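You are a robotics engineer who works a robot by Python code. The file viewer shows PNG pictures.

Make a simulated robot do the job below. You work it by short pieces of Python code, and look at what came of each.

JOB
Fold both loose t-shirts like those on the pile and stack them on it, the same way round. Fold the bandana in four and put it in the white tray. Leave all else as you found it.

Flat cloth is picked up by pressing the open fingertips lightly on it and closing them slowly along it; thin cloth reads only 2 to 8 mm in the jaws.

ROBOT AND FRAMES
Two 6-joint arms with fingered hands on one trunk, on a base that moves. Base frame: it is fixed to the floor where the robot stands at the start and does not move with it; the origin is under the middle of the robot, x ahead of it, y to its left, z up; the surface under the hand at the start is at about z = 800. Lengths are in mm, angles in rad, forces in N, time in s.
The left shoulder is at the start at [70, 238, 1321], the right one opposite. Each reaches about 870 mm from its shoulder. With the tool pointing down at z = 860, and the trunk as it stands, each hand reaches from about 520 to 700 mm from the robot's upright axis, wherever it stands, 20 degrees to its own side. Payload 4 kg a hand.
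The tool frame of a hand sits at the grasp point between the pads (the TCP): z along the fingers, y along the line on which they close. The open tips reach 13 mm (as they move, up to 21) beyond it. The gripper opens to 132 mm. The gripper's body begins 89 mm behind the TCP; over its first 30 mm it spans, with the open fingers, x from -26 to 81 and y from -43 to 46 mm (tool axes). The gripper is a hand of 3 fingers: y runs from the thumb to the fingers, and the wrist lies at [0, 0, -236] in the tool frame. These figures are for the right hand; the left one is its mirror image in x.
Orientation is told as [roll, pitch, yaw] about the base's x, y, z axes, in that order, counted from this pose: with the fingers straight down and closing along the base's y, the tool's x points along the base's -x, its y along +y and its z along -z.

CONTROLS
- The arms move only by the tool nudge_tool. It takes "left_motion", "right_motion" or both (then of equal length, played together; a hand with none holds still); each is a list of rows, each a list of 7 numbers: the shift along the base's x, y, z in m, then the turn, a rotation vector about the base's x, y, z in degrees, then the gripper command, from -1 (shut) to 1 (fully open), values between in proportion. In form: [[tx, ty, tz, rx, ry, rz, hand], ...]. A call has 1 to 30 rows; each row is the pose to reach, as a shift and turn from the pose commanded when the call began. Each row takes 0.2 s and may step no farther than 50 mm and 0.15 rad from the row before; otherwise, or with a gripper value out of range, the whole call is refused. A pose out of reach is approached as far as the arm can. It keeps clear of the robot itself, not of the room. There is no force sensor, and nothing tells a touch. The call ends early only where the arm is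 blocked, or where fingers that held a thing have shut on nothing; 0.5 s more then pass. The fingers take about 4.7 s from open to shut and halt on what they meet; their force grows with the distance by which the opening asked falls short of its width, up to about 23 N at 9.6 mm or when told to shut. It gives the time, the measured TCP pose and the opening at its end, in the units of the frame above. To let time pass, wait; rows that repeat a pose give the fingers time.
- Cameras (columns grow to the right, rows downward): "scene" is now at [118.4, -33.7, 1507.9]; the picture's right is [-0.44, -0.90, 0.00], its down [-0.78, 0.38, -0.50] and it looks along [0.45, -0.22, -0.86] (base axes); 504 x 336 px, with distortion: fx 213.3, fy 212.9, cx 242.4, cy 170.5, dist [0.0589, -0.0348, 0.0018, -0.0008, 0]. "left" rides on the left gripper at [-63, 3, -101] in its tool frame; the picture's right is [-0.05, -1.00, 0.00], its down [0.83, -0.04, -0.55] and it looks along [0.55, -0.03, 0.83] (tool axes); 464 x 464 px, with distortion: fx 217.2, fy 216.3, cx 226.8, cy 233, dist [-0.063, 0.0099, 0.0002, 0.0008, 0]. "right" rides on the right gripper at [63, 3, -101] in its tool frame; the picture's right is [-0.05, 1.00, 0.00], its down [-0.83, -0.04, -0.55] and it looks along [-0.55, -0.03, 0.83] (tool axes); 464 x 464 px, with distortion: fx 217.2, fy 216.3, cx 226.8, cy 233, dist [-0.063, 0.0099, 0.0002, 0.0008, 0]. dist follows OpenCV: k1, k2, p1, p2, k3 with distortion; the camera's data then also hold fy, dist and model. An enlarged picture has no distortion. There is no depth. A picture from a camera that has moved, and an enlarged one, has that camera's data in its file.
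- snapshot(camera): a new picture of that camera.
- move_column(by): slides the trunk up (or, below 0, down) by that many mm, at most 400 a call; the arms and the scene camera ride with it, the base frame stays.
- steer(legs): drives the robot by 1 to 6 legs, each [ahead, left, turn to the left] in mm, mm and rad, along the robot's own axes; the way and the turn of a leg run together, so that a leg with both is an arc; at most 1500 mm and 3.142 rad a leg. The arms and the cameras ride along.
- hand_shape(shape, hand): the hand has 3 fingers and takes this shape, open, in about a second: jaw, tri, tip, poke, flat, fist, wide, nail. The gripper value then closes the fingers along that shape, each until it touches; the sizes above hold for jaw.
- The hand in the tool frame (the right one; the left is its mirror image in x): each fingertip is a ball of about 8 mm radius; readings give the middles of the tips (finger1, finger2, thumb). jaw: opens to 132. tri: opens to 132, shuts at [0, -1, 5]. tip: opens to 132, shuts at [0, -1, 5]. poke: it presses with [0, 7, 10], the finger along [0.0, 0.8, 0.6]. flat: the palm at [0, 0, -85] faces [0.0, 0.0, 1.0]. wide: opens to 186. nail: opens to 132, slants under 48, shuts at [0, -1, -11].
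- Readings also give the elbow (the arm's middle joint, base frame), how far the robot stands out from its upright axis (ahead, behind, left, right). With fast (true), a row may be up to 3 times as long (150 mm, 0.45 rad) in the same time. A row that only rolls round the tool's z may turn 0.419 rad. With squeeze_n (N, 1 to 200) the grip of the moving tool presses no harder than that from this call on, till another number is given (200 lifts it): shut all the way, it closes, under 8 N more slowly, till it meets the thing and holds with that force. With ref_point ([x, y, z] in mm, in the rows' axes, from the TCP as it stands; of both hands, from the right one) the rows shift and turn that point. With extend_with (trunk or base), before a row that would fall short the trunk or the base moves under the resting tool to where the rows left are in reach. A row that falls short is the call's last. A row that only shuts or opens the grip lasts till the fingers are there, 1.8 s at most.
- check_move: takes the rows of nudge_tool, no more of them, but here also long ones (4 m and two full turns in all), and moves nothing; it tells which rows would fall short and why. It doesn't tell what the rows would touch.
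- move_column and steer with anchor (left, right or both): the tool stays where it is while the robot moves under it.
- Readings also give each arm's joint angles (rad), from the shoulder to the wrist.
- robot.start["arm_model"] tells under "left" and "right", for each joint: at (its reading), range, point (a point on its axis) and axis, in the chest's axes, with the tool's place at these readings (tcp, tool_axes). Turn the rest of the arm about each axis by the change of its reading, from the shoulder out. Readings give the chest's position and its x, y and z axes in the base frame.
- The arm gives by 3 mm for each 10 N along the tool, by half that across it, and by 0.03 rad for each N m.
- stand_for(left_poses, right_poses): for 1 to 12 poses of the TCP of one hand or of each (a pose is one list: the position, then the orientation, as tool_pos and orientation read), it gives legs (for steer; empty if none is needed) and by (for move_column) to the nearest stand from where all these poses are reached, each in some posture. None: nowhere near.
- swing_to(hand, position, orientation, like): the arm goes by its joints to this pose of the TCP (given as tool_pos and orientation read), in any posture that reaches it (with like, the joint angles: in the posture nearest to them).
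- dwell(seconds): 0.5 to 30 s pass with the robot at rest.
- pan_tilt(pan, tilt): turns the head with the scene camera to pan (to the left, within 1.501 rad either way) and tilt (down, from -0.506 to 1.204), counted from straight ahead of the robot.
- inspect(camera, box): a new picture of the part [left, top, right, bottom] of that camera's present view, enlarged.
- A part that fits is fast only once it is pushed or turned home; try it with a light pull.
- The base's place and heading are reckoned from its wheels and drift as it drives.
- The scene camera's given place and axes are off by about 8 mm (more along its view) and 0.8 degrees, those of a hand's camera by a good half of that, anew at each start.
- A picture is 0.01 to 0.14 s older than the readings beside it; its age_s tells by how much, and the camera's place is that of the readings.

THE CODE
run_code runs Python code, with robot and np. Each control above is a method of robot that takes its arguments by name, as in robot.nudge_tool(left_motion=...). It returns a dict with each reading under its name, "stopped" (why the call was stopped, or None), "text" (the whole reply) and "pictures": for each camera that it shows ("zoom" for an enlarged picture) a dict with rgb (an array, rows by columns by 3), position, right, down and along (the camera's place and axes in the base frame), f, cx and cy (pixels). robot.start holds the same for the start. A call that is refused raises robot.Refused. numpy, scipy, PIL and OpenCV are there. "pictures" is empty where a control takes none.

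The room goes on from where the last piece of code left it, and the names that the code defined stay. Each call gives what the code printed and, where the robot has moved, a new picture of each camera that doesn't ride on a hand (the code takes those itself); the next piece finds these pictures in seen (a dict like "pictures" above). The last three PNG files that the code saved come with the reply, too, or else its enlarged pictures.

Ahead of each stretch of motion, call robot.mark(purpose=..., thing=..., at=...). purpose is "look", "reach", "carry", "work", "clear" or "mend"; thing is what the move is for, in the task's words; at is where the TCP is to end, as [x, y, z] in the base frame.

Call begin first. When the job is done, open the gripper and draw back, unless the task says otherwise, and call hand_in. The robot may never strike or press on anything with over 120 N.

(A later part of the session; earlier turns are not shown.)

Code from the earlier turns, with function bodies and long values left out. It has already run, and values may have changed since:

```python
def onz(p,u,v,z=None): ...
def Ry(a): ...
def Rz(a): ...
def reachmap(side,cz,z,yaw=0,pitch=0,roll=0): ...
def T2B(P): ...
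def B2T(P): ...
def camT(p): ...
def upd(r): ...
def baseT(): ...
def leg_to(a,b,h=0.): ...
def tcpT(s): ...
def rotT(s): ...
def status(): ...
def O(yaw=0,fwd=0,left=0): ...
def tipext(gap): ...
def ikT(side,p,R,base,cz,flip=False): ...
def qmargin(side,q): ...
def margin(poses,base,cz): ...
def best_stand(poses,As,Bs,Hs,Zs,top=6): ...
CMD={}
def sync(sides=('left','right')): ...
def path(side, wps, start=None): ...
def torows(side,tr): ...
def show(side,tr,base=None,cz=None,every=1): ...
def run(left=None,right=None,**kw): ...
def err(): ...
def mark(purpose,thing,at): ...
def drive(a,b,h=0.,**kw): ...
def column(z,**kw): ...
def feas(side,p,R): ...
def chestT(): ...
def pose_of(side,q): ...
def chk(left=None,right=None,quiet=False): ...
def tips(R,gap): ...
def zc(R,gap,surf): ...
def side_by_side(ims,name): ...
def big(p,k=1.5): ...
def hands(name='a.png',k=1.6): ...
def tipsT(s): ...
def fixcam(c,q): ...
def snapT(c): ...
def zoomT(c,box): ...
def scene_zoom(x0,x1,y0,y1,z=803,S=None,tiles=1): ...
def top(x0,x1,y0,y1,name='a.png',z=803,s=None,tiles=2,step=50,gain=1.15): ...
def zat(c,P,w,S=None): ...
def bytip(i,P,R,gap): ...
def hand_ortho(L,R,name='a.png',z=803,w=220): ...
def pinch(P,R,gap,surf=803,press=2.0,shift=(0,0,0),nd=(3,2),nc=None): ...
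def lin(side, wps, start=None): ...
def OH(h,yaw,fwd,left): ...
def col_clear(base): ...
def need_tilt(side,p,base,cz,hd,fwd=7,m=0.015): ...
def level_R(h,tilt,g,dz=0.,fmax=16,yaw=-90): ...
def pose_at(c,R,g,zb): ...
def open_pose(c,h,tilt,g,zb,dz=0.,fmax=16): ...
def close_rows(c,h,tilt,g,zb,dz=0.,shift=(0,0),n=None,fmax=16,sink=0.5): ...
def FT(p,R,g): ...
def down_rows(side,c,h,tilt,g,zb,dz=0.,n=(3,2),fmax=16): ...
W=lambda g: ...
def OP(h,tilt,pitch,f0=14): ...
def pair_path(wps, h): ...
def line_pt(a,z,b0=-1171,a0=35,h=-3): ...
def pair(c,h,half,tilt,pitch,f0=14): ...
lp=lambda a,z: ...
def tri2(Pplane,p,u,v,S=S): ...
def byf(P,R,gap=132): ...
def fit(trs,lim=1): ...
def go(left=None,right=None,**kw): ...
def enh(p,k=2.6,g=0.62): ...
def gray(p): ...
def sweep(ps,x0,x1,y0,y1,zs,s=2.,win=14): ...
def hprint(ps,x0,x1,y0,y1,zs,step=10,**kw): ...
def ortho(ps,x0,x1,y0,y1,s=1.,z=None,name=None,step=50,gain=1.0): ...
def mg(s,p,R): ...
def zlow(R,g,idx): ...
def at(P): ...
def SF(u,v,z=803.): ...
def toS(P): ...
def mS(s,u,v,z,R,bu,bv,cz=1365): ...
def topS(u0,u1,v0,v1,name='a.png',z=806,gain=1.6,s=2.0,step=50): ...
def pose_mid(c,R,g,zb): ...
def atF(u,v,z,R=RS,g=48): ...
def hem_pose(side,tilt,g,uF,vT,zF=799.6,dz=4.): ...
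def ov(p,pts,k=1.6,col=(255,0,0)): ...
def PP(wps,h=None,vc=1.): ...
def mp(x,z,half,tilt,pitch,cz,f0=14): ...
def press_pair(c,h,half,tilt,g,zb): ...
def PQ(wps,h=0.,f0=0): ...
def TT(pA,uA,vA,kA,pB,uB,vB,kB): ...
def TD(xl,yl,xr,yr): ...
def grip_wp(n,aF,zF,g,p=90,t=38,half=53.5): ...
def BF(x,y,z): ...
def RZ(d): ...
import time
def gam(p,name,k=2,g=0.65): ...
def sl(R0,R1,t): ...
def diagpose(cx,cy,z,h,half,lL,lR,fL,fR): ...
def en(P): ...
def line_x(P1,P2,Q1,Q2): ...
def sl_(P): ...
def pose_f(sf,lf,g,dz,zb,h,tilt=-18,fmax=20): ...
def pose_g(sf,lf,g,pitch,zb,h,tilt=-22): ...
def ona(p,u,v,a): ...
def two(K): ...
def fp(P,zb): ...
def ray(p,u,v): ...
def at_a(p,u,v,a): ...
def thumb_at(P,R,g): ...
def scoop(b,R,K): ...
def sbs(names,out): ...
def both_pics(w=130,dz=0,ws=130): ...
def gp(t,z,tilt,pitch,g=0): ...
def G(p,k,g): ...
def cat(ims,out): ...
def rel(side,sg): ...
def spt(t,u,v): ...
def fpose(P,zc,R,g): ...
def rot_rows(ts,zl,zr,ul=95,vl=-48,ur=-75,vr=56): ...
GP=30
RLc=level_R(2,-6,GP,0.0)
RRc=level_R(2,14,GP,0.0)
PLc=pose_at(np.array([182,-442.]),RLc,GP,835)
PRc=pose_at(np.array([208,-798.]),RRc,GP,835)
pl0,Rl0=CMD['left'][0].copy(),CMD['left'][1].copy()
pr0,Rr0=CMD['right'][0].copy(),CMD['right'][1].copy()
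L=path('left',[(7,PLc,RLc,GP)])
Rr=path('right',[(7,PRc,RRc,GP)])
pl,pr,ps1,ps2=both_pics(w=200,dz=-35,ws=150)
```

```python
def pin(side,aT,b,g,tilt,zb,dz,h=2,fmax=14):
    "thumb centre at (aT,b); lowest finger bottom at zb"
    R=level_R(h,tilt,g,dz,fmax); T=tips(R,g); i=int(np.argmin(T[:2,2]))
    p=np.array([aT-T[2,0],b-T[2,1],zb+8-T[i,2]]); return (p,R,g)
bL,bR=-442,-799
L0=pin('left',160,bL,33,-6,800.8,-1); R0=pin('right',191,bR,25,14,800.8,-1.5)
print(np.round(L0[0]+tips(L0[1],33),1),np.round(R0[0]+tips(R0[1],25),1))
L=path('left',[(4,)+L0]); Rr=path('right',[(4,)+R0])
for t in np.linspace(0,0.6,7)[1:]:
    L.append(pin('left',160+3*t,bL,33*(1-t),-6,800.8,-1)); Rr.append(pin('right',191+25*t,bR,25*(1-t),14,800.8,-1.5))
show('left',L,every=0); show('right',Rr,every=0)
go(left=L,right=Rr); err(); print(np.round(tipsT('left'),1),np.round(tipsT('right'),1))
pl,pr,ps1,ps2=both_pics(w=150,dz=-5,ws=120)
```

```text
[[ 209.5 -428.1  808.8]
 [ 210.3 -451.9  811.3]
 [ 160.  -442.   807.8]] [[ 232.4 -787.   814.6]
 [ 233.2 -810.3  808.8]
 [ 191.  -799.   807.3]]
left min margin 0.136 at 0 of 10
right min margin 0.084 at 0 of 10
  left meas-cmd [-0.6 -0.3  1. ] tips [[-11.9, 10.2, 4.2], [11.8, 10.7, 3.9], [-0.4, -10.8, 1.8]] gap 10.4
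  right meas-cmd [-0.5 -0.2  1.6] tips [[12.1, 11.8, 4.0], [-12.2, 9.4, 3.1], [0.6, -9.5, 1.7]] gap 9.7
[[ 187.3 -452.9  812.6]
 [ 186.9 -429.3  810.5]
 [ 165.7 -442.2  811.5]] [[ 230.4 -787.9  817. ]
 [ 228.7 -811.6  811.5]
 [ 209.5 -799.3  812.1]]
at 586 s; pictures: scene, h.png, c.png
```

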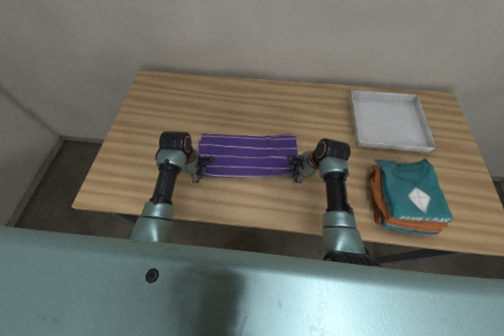

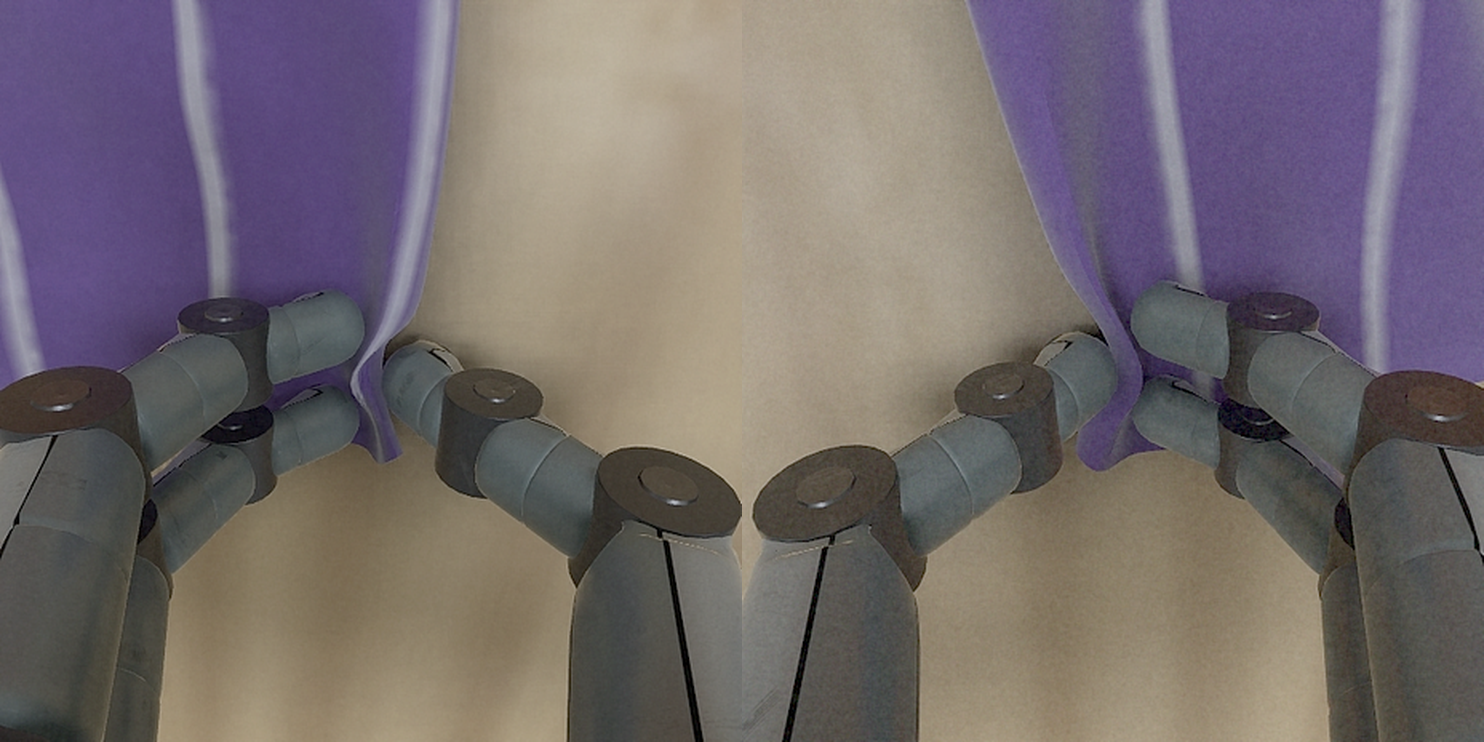

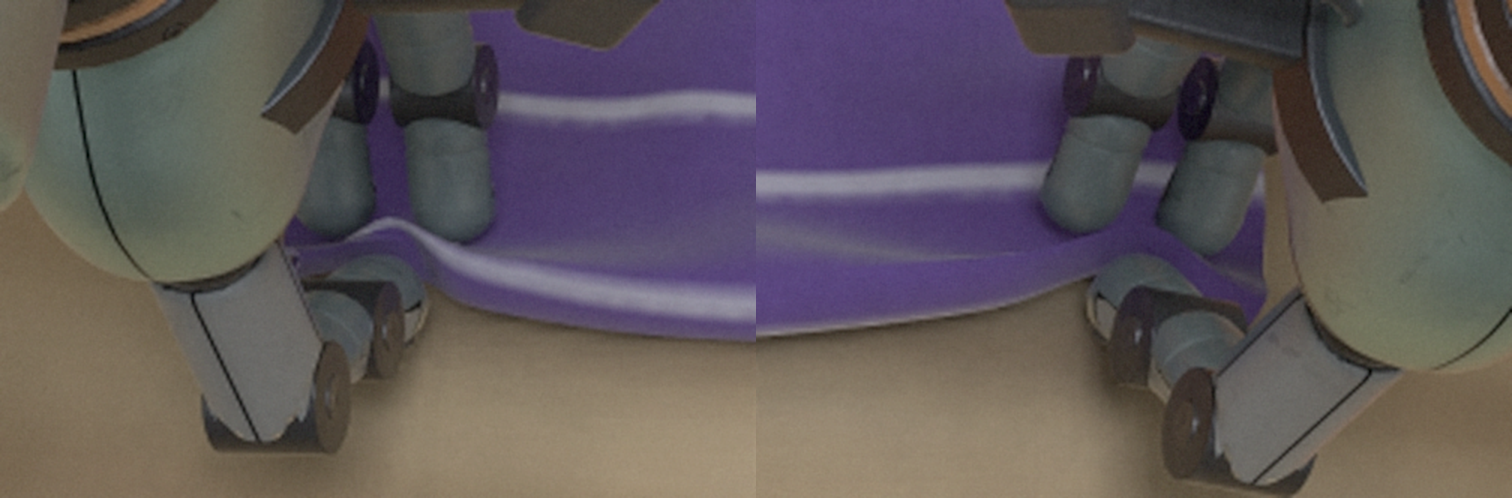

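```python
L=[];Rr=[]
for t in [0.73,0.87,1,1,1]:
    L.append(pin('left',160+5*t,bL,33*(1-t),-6,800.5,-2,fmax=12)); Rr.append(pin('right',191+23*t,bR,25*(1-t),14,800.6,-2,fmax=16))
go(left=L,right=Rr); err()
pl0,Rl0=CMD['left'][0].copy(),CMD['left'][1].copy(); pr0,Rr0=CMD['right'][0].copy(),CMD['right'][1].copy()
mark('work','bandana: centre the crease',pr0+[34,0,12])
L=path('left',[(2,pl0+[0,0,6],Rl0,0),(3,pl0+[0,0,6],Rl0,0)]); Rr=path('right',[(2,pr0+[8,0,12],Rr0,0),(3,pr0+[33,0,12],Rr0,0)])
go(left=L,right=Rr); err()
pl,pr,ps1,ps2=both_pics(w=150,dz=-10,ws=150)
top(60,480,-920,-360,'a.png',z=805,gain=1.3)
```

```text
left meas-cmd [ 0.3 -0.2  1.5] tips [[-12.0, 4.9, 3.7], [11.4, 7.1, 3.7], [-0.3, -6.6, 2.7]] gap 2.5
  right meas-cmd [-0.4 -0.2  2.1] tips [[12.6, 7.1, 4.8], [-11.7, 6.0, 4.0], [0.0, -5.5, 1.6]] gap 2.9
  left meas-cmd [-0.1 -0.9  1. ] tips [[-12.0, 4.9, 3.7], [11.4, 7.1, 3.7], [-0.6, -6.7, 2.3]] gap 0.4
  right meas-cmd [0.4 0.4 0.7] tips [[11.9, 6.3, 4.3], [-11.7, 6.0, 4.0], [0.0, -5.5, 1.6]] gap 1.4
at 590 s; pictures: scene, h.png, c.png, a.png
```

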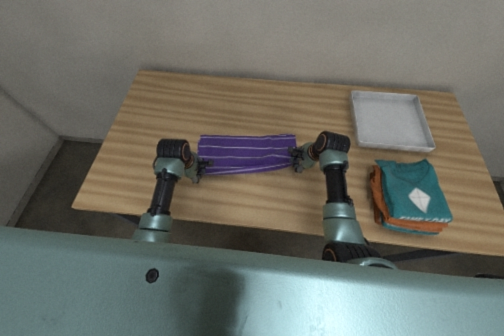

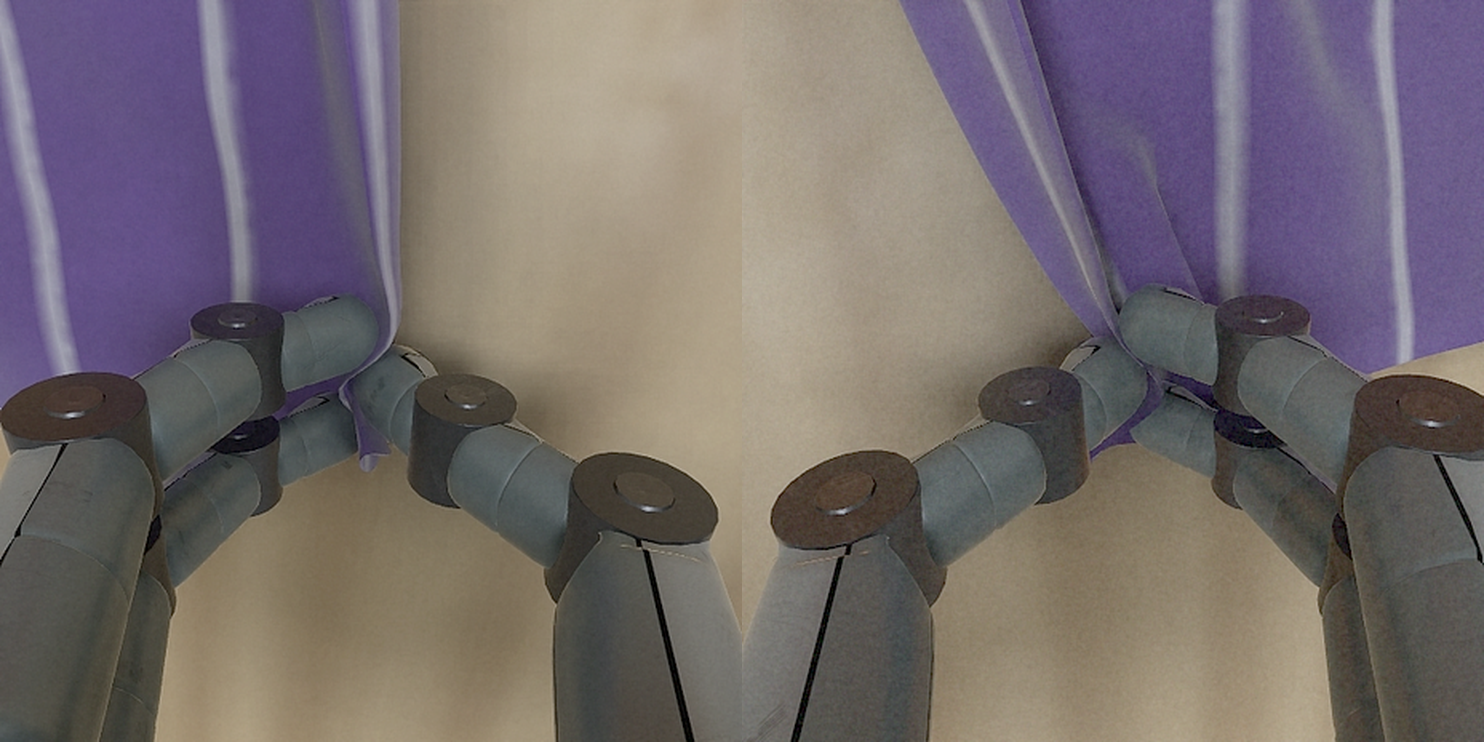

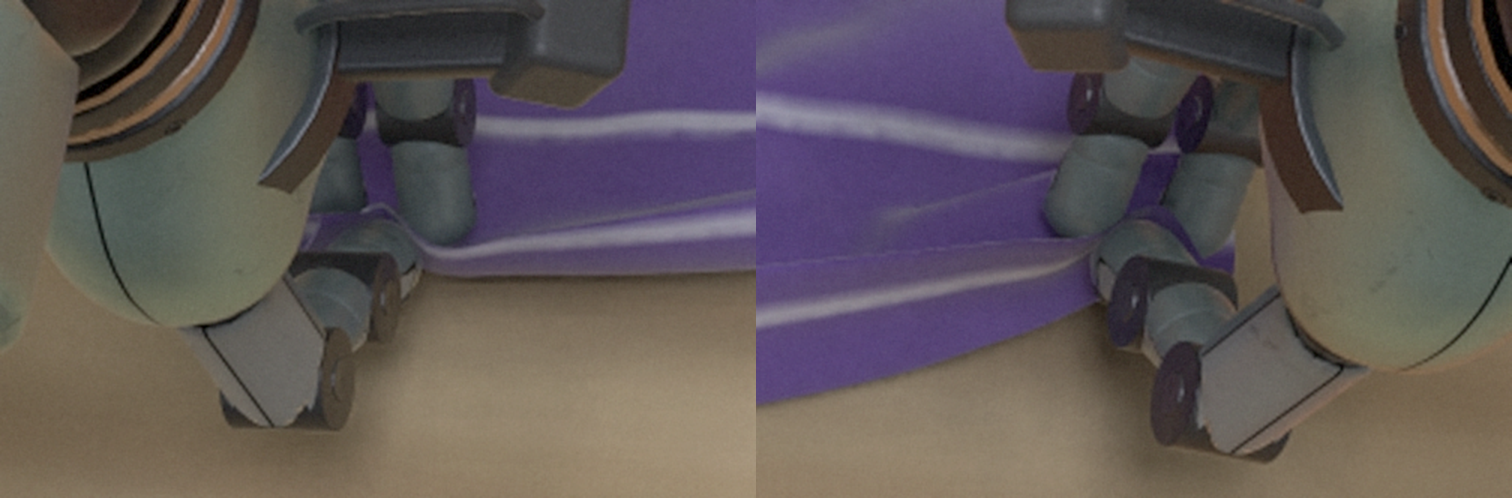

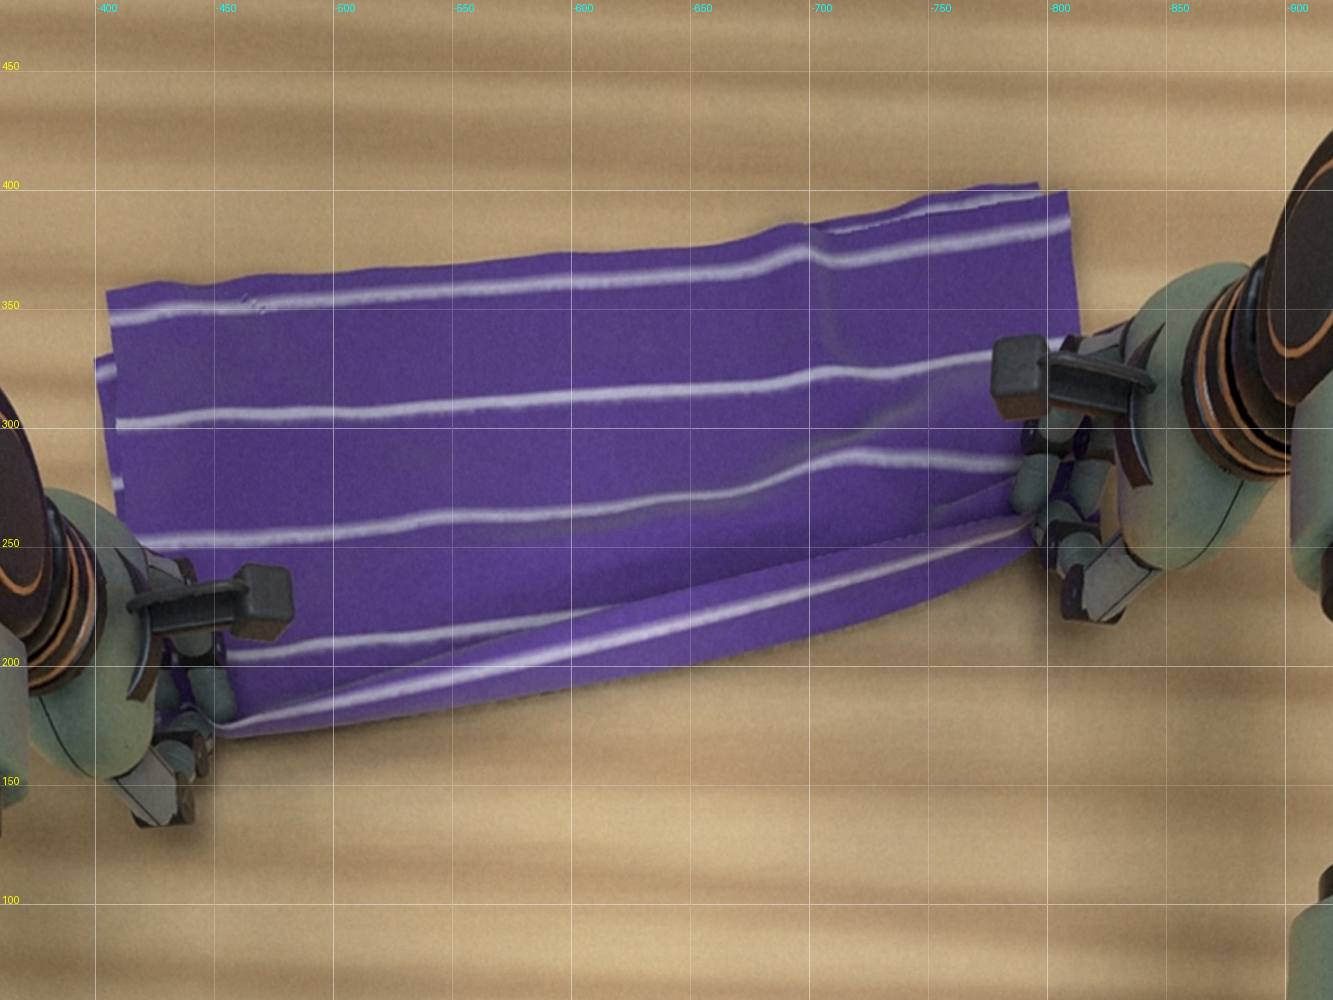

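```python
print([(a,h,round(float(col_clear((a,-400,np.radians(h)))))) for a in [-100,-140,-180] for h in [0,-45,-60,-75]])
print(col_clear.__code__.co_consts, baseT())
def best_R(side,P,base,cz,hp,pit_opts,devs=(0,12,24),tilts=(10,20,30,40,50,60)):
    sg=-1 if side=='left' else 1; best=(-9,)
    for dv in devs:
      for p in pit_opts:
        for t in tilts:
            R=OP(hp+dv,sg*t,p,0); q=ikT(side,P,R,base,cz); m=qmargin(side,q) if q is not None else -1
            sc=min(m,0.2)-0.002*dv-0.001*t
            if sc>best[0]: best=(sc,round(float(m),2),dv,p,t)
    return best[1:]
import time as _t; t0=_t.time()
bc=-700  # final crease line
for h in [-50,-60,-68]:
  for ab in [-110,-150,-190]:
    for xe in [430,480]:
        hr=np.radians(h)
        # base b so that the pair centre ends at robot x=xe
        da=160-ab; db=(xe-da*np.cos(hr))/np.sin(hr); base=(ab,bc-db,hr)
        ye=-da*np.sin(hr)+db*np.cos(hr)
        out=[best_R('left',np.array([338,bc,822.]),base,1370,-90,[10,30]),best_R('right',np.array([-19,bc,822.]),base,1370,-90,[10,30]),
             best_R('left',np.array([338,bc-200,1020.]),base,1370,-90,[20,45]),best_R('right',np.array([-19,bc-200,1020.]),base,1370,-90,[20,45])]
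        print(h,ab,round(base[1]),xe,round(ye),round(float(col_clear(base))),out)
print(_t.time()-t0)
```

```text
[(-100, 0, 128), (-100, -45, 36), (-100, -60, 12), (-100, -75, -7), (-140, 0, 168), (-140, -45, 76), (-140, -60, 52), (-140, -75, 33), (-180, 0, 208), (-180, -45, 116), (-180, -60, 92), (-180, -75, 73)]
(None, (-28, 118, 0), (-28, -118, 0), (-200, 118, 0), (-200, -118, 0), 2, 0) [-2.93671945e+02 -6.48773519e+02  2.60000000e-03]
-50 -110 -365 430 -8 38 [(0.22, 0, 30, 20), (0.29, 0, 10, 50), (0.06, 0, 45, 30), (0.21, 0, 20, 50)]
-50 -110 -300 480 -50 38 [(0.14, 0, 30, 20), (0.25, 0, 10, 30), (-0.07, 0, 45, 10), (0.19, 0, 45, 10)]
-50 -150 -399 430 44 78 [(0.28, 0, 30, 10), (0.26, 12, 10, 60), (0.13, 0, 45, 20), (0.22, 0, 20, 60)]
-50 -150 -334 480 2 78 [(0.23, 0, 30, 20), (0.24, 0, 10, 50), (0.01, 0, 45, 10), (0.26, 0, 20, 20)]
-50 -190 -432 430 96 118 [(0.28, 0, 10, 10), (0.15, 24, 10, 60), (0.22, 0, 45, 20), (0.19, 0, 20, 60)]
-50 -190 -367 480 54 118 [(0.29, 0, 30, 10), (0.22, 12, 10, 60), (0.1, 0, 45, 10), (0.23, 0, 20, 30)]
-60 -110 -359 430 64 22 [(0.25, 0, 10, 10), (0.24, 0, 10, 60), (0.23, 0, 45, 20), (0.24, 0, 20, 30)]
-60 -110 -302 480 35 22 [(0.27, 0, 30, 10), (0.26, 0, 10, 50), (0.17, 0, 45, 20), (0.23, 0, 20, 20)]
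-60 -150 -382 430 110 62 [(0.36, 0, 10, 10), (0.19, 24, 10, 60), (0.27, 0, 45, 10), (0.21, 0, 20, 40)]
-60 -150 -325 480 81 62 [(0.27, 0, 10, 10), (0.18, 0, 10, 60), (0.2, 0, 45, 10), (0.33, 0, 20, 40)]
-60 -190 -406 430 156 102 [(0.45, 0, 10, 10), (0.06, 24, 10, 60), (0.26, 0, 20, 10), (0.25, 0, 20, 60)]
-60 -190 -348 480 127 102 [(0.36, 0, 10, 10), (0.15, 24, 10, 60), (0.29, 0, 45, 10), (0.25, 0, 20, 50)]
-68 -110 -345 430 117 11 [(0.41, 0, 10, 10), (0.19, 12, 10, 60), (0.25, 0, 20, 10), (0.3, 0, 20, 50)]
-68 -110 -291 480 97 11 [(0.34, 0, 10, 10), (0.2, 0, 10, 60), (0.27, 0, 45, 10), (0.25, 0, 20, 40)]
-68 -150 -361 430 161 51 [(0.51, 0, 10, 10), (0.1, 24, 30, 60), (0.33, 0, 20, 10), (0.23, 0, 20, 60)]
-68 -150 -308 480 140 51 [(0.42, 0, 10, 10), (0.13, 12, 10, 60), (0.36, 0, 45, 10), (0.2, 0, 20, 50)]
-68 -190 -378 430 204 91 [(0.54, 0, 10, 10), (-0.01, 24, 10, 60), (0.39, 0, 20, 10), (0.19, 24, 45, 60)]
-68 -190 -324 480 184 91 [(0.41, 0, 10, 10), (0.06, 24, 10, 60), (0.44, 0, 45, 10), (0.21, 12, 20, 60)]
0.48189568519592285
at 590 s; pictures: none, as the robot has not moved
```

```python
bc=-720; BS=(-150,-400,np.radians(-55))
def toCur(P,R,bs):
    "pose given for base bs -> same robot-relative pose at the present base"
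    b0=baseT(); d=np.degrees(b0[2]-bs[2]); Rm=RZ(d)
    return Rm@(np.array(P,float)-[bs[0],bs[1],0])+[b0[0],b0[1],0], Rm@R
SLp,SLr=toCur([338,bc-205,1035],OP(-90,-22,40,0),BS); SRp,SRr=toCur([-19,bc-205,1035],OP(-90,45,22,0),BS)
def arc_pair(pL1,RL1,pR1,RR1,N,zfun=None,gl=0,gr=0):
    pL0,RL0=CMD['left'][0].copy(),CMD['left'][1].copy(); pR0,RR0=CMD['right'][0].copy(),CMD['right'][1].copy()
    c0=(pL0+pR0)/2; c1=(pL1+pR1)/2; d0=pL0-pR0; d1=pL1-pR1
    a0=np.arctan2(d0[1],d0[0]); a1=np.arctan2(d1[1],d1[0]); l0=np.linalg.norm(d0[:2]); l1=np.linalg.norm(d1[:2])
    wl=[];wr=[]
    for i in range(1,N+1):
        t=i/N; s=0.5*t+0.5*t*t*(3-2*t); c_=c0+(c1-c0)*s
        if zfun: c_[2]=c0[2]+(c1[2]-c0[2])*zfun(s)
        an=a0+(a1-a0)*s; ln=l0+(l1-l0)*min(1,3*s); d=np.array([ln*np.cos(an),ln*np.sin(an),d0[2]+(d1[2]-d0[2])*s])
        wl.append((1,c_+d/2,sl(RL0,RL1,s),gl)); wr.append((1,c_-d/2,sl(RR0,RR1,s),gr))
    return lin('left',wl),lin('right',wr)
L,Rr=arc_pair(SLp,SLr,SRp,SRr,14,zfun=lambda s:1-(1-s)**1.5)
show('left',L,every=0); show('right',Rr,every=0); print(np.round(SLp),np.round(SRp))
mark('carry','bandana: lift by the crease and turn it',[160,bc,822])
go(left=L,right=Rr); status()
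time.sleep(1.0)
ps=zat('scene',(SLp+SRp)/2-[0,0,110],520); gam(ps,'a.png',g=0.75); hands('h.png')
```

```text
left min margin 0.151 at 0 of 14
right min margin 0.116 at 0 of 14
[ 416. -548. 1035.] [ 212. -841. 1035.]
t 592.9 stopped None base [-2.93672e+02 -6.48774e+02  3.00000e-03] chest z 1370.1
  left [ 416.2 -548.8 1035.6] [  42.3  -16.6 -139.1] gap 0.0 q [0.82, 0.02, 0.0, 0.94, 0.74, -1.44, -0.74]
  right [ 212.3 -841.9 1035.7] [  29.6   41.  -104.3] gap 0.0 q [-0.1, 0.38, 0.0, 2.2, 0.71, -1.24, 0.72]
at 594 s; pictures: scene, a.png, h.png
```

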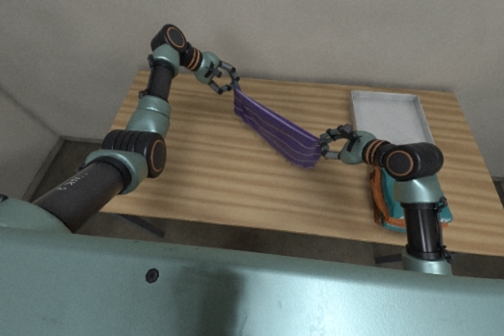

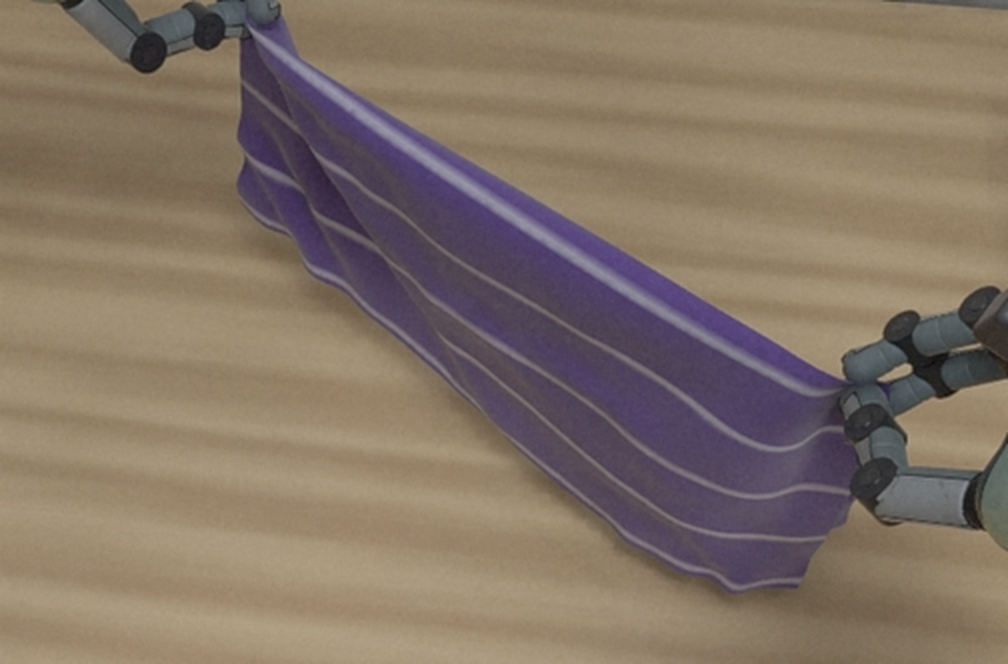

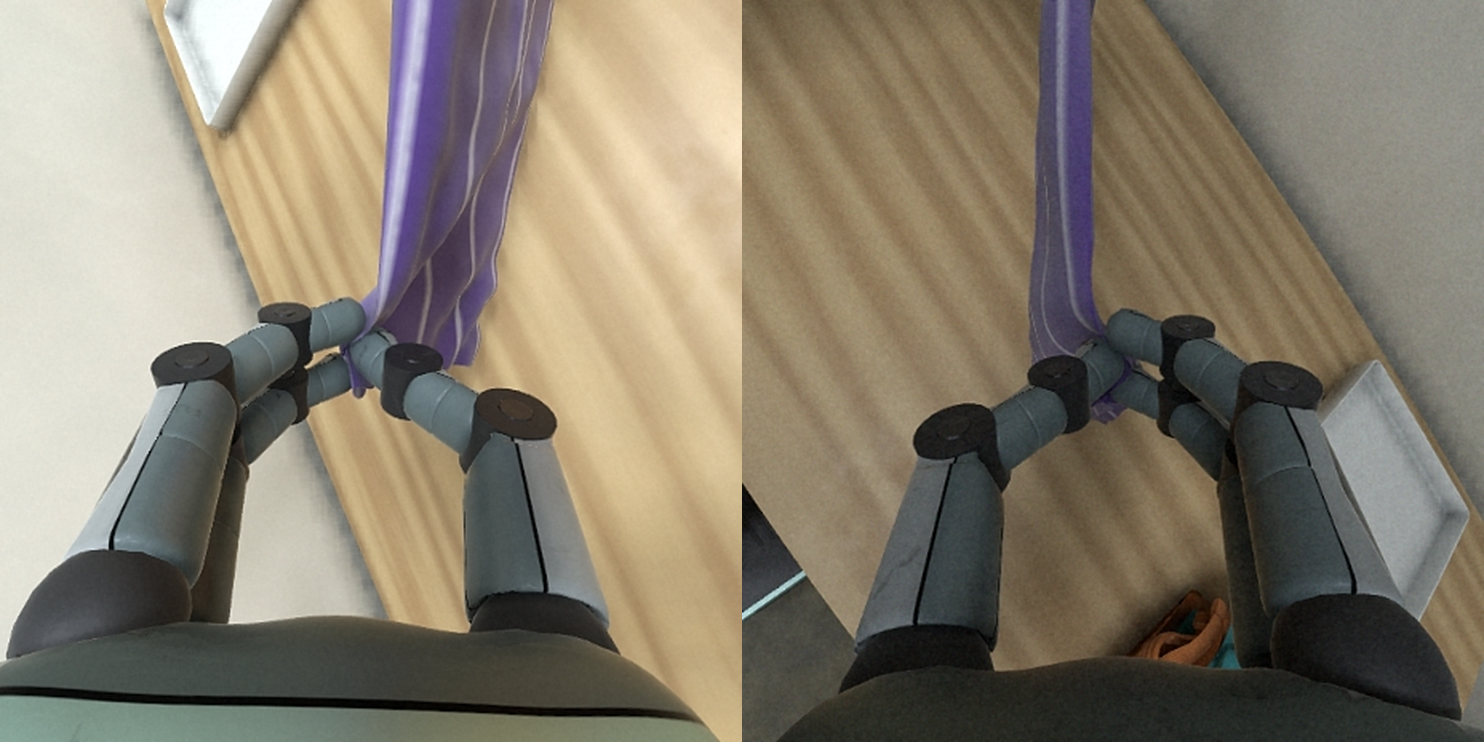

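```python
drive(*BS); status()
time.sleep(1.0)
top(-150,480,-1150,-600,'a.png',z=802,gain=1.3); hands('h.png')
```

```text
t 597.5 stopped None base [-143.802 -392.716   -0.965] chest z 1370.1
  left [ 340.7 -919.8 1035.4] [ 42.1 -16.7 165.5] gap 0.0 q [0.83, 0.02, 0.0, 0.93, 0.74, -1.44, -0.74]
  right [ -16.2 -919.3 1035.8] [  29.6   41.  -159.4] gap 0.0 q [-0.1, 0.38, 0.0, 2.2, 0.71, -1.24, 0.72]
at 599 s; pictures: scene, a.png, h.png
```

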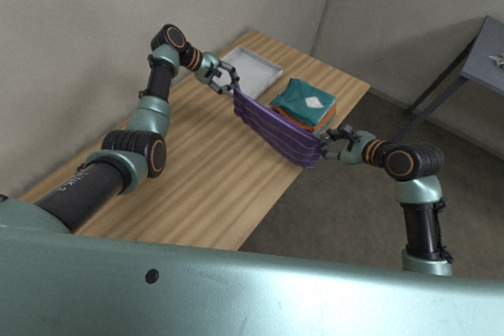

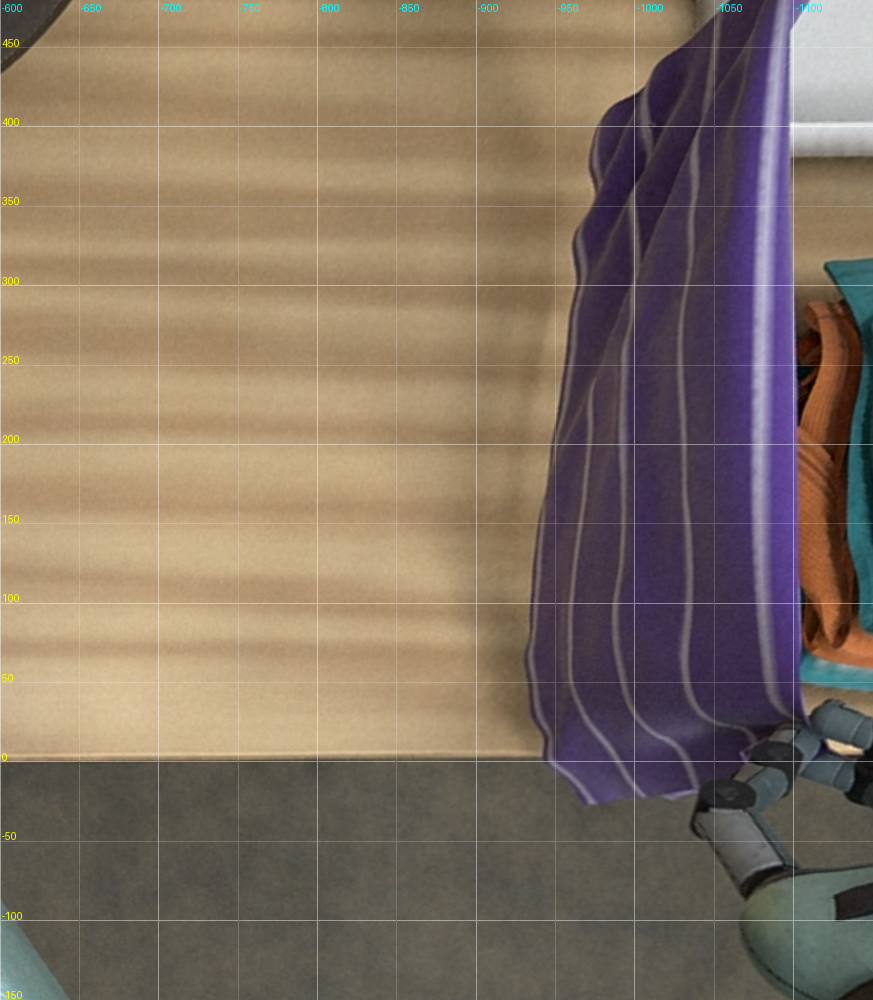

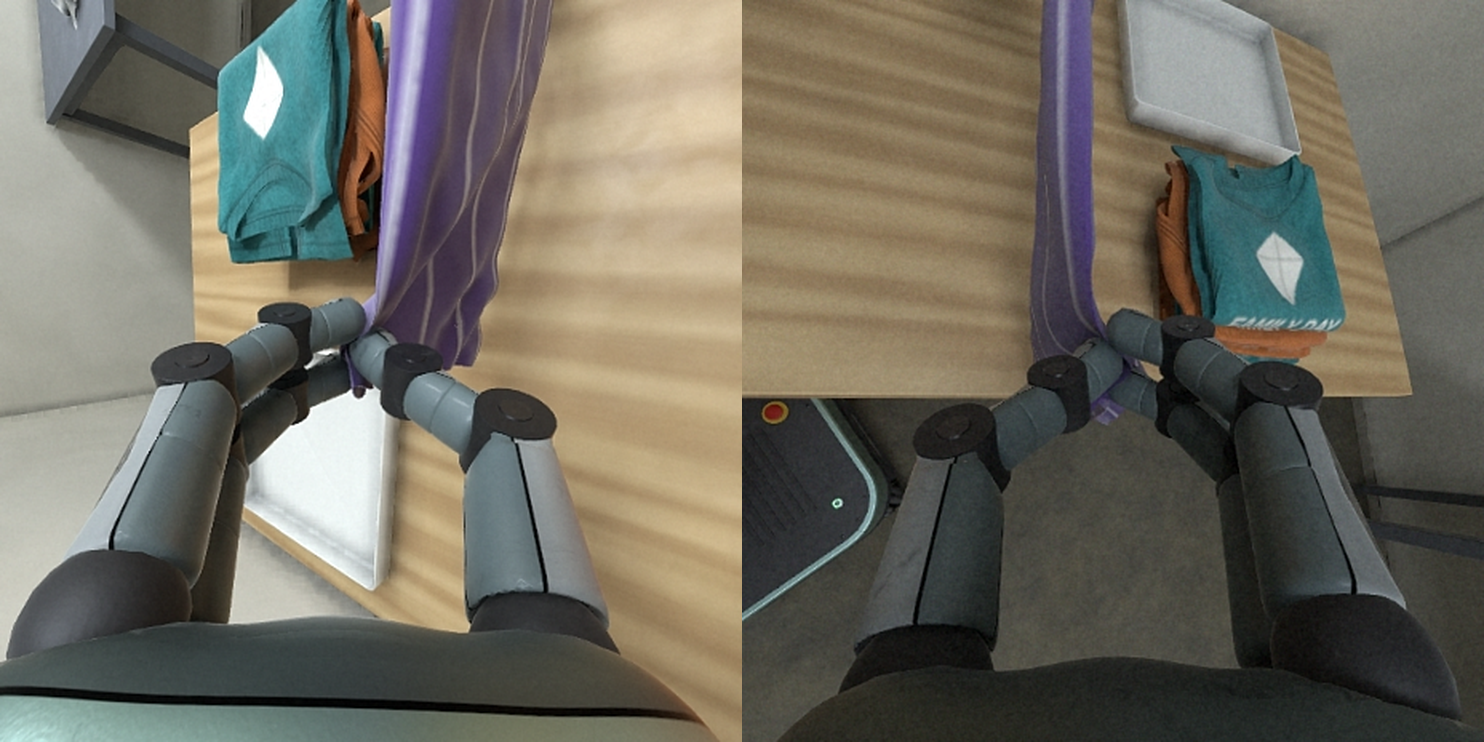

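```python
KL=[(3,[345,-903,1003],-22,38),(12,[346,-728,838],-16,16),(3,[346,-700,822],-15,12)]
KR=[(3,[-11,-903,1003],45,22),(12,[-11,-728,838],51,12),(3,[-11,-700,822],53,10)]
L=lin('left',[(n,np.array(p,float),OP(-90,t,pi,0),0) for n,p,t,pi in KL]); Rr=lin('right',[(n,np.array(p,float),OP(-90,t,pi,0),0) for n,p,t,pi in KR])
show('left',L,every=0); show('right',Rr,every=0)
mark('carry','bandana: lay the strip lengthwise',L[-1][0])
go(left=L,right=Rr); status()
top(-120,450,-1000,-600,'a.png',z=804,gain=1.3); hands('h.png')
```

```text
left min margin 0.200 at 0 of 18
right min margin 0.050 at 17 of 18
t 602.7 stopped None base [-143.608 -392.67    -0.965] chest z 1370.1
  left [ 346.9 -697.3  822.3] [ 12.5 -14.4 176.7] gap 0.0 q [0.37, 0.14, 0.0, 1.18, 0.46, -1.54, -0.7]
  right [ -10.1 -698.2  823. ] [  16.5   51.9 -167.1] gap 0.0 q [-0.62, -0.12, 0.0, 1.86, 0.9, -0.81, -0.08]
at 603 s; pictures: scene, a.png, h.png
```

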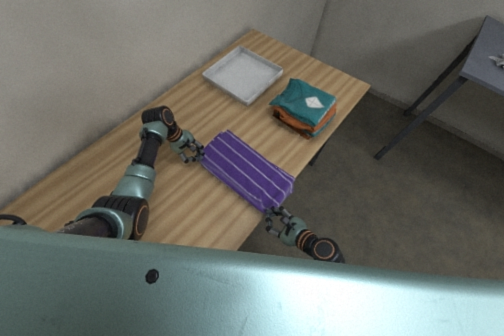

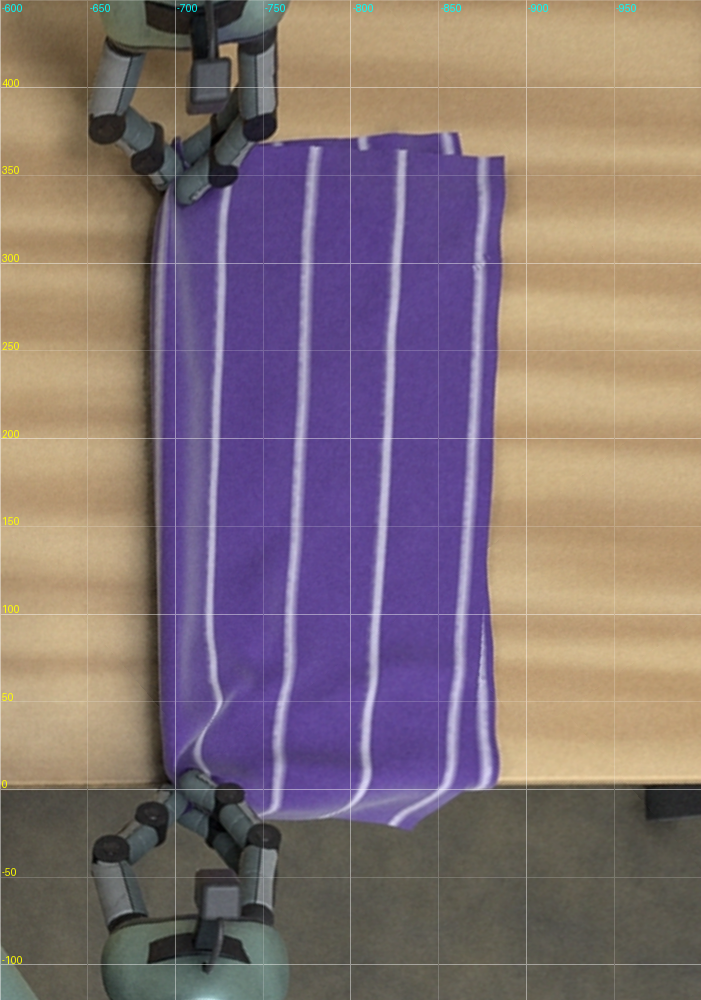

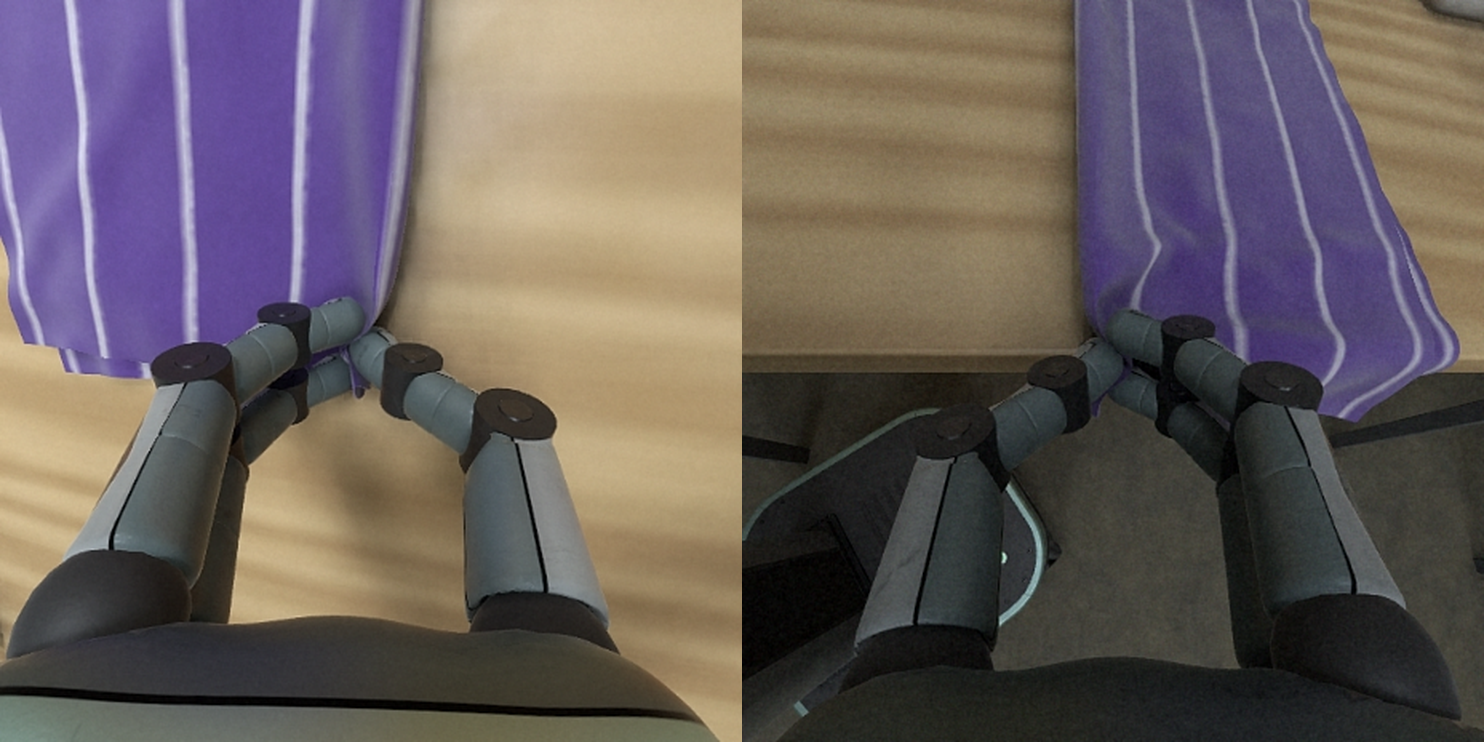

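```python
L=lin('left',[(7,np.array([347,-690,843.]),OP(-90,-12,68,0),0),(4,np.array([349,-672,843.]),OP(-90,-12,70,0),0)])
show('left',L,every=0); print(chk(L,None))
mark('work','bandana: even the layers',L[-1][0])
go(left=L); status()
top(-120,450,-1000,-550,'a.png',z=804,gain=1.3); hands('h.png')
```

```text
left min margin 0.359 at 0 of 11
every row is in reach
True
t 606.2 stopped None base [-143.608 -392.67    -0.965] chest z 1370.1
  left [ 349.9 -671.3  843.3] [ 70.6  -4.3 168.7] gap 0.0 q [-0.04, 0.38, 0.0, 1.18, 1.86, -0.92, -1.75]
  right [ -10.  -698.2  823.1] [  16.5   51.9 -167.1] gap 0.0 q [-0.62, -0.12, 0.0, 1.86, 0.9, -0.81, -0.08]
at 606 s; pictures: scene, a.png, h.png
```

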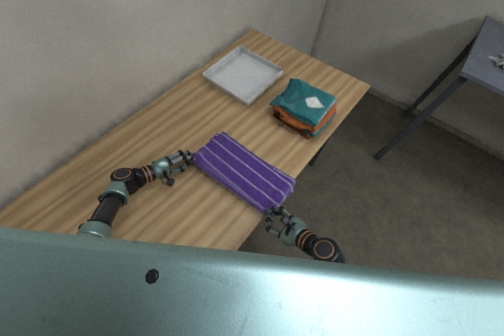

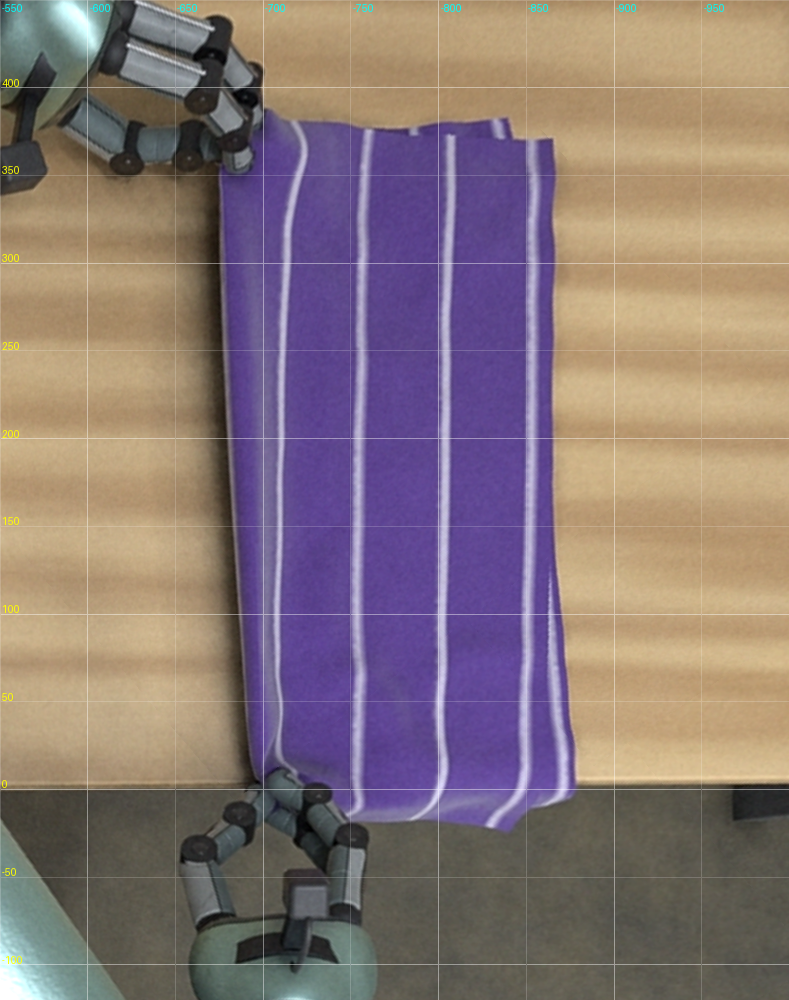

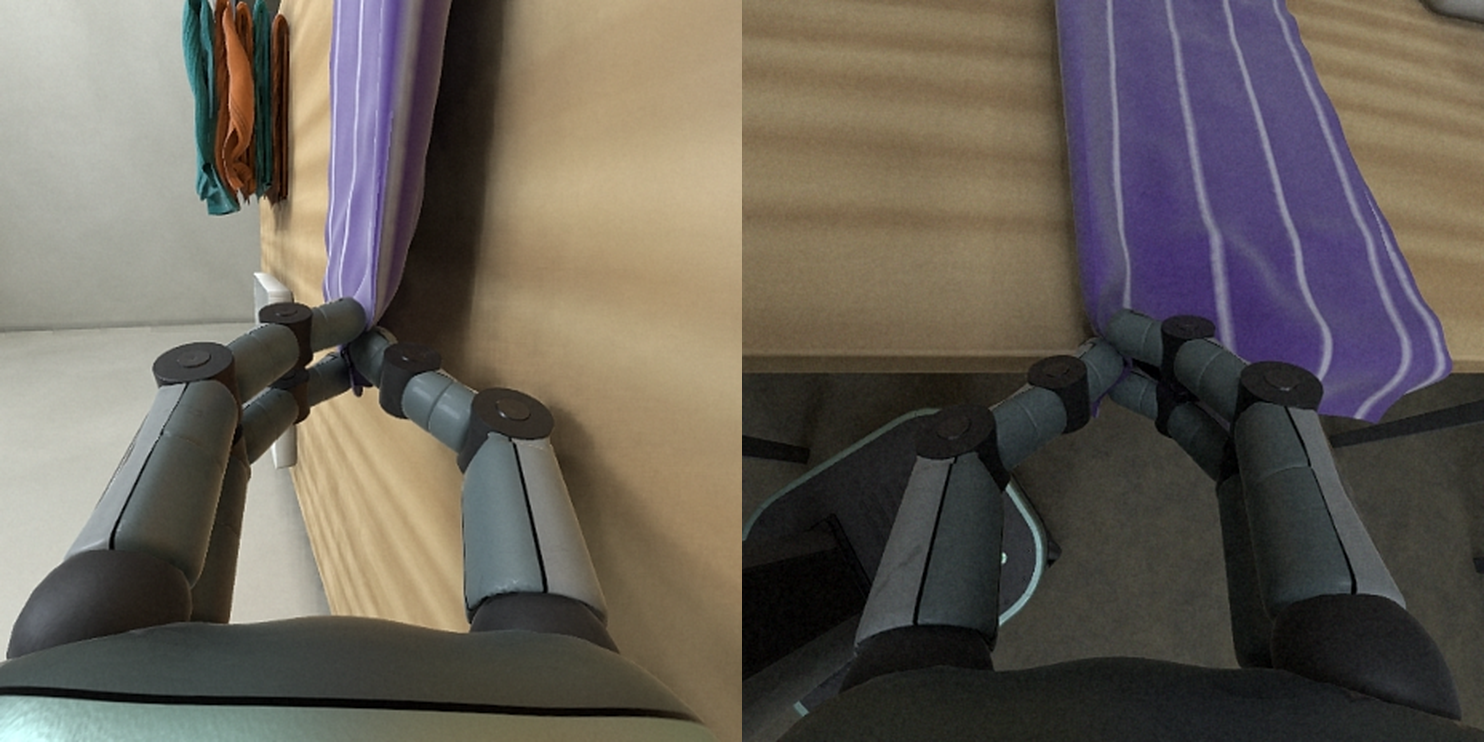

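```python
pl=zat('left',tcpT('left')+[10,-10,-5],90); gam(pl,'b.png',g=0.55)
ps=zat('scene',tcpT('left')+[0,-40,-20],170); gam(ps,'a.png',g=0.65)
pr=zat('right',tcpT('right')+[-10,-80,-25],260); gam(pr,'c.png',g=0.55)
```

```text
at 606 s; pictures: b.png, a.png, c.png
```

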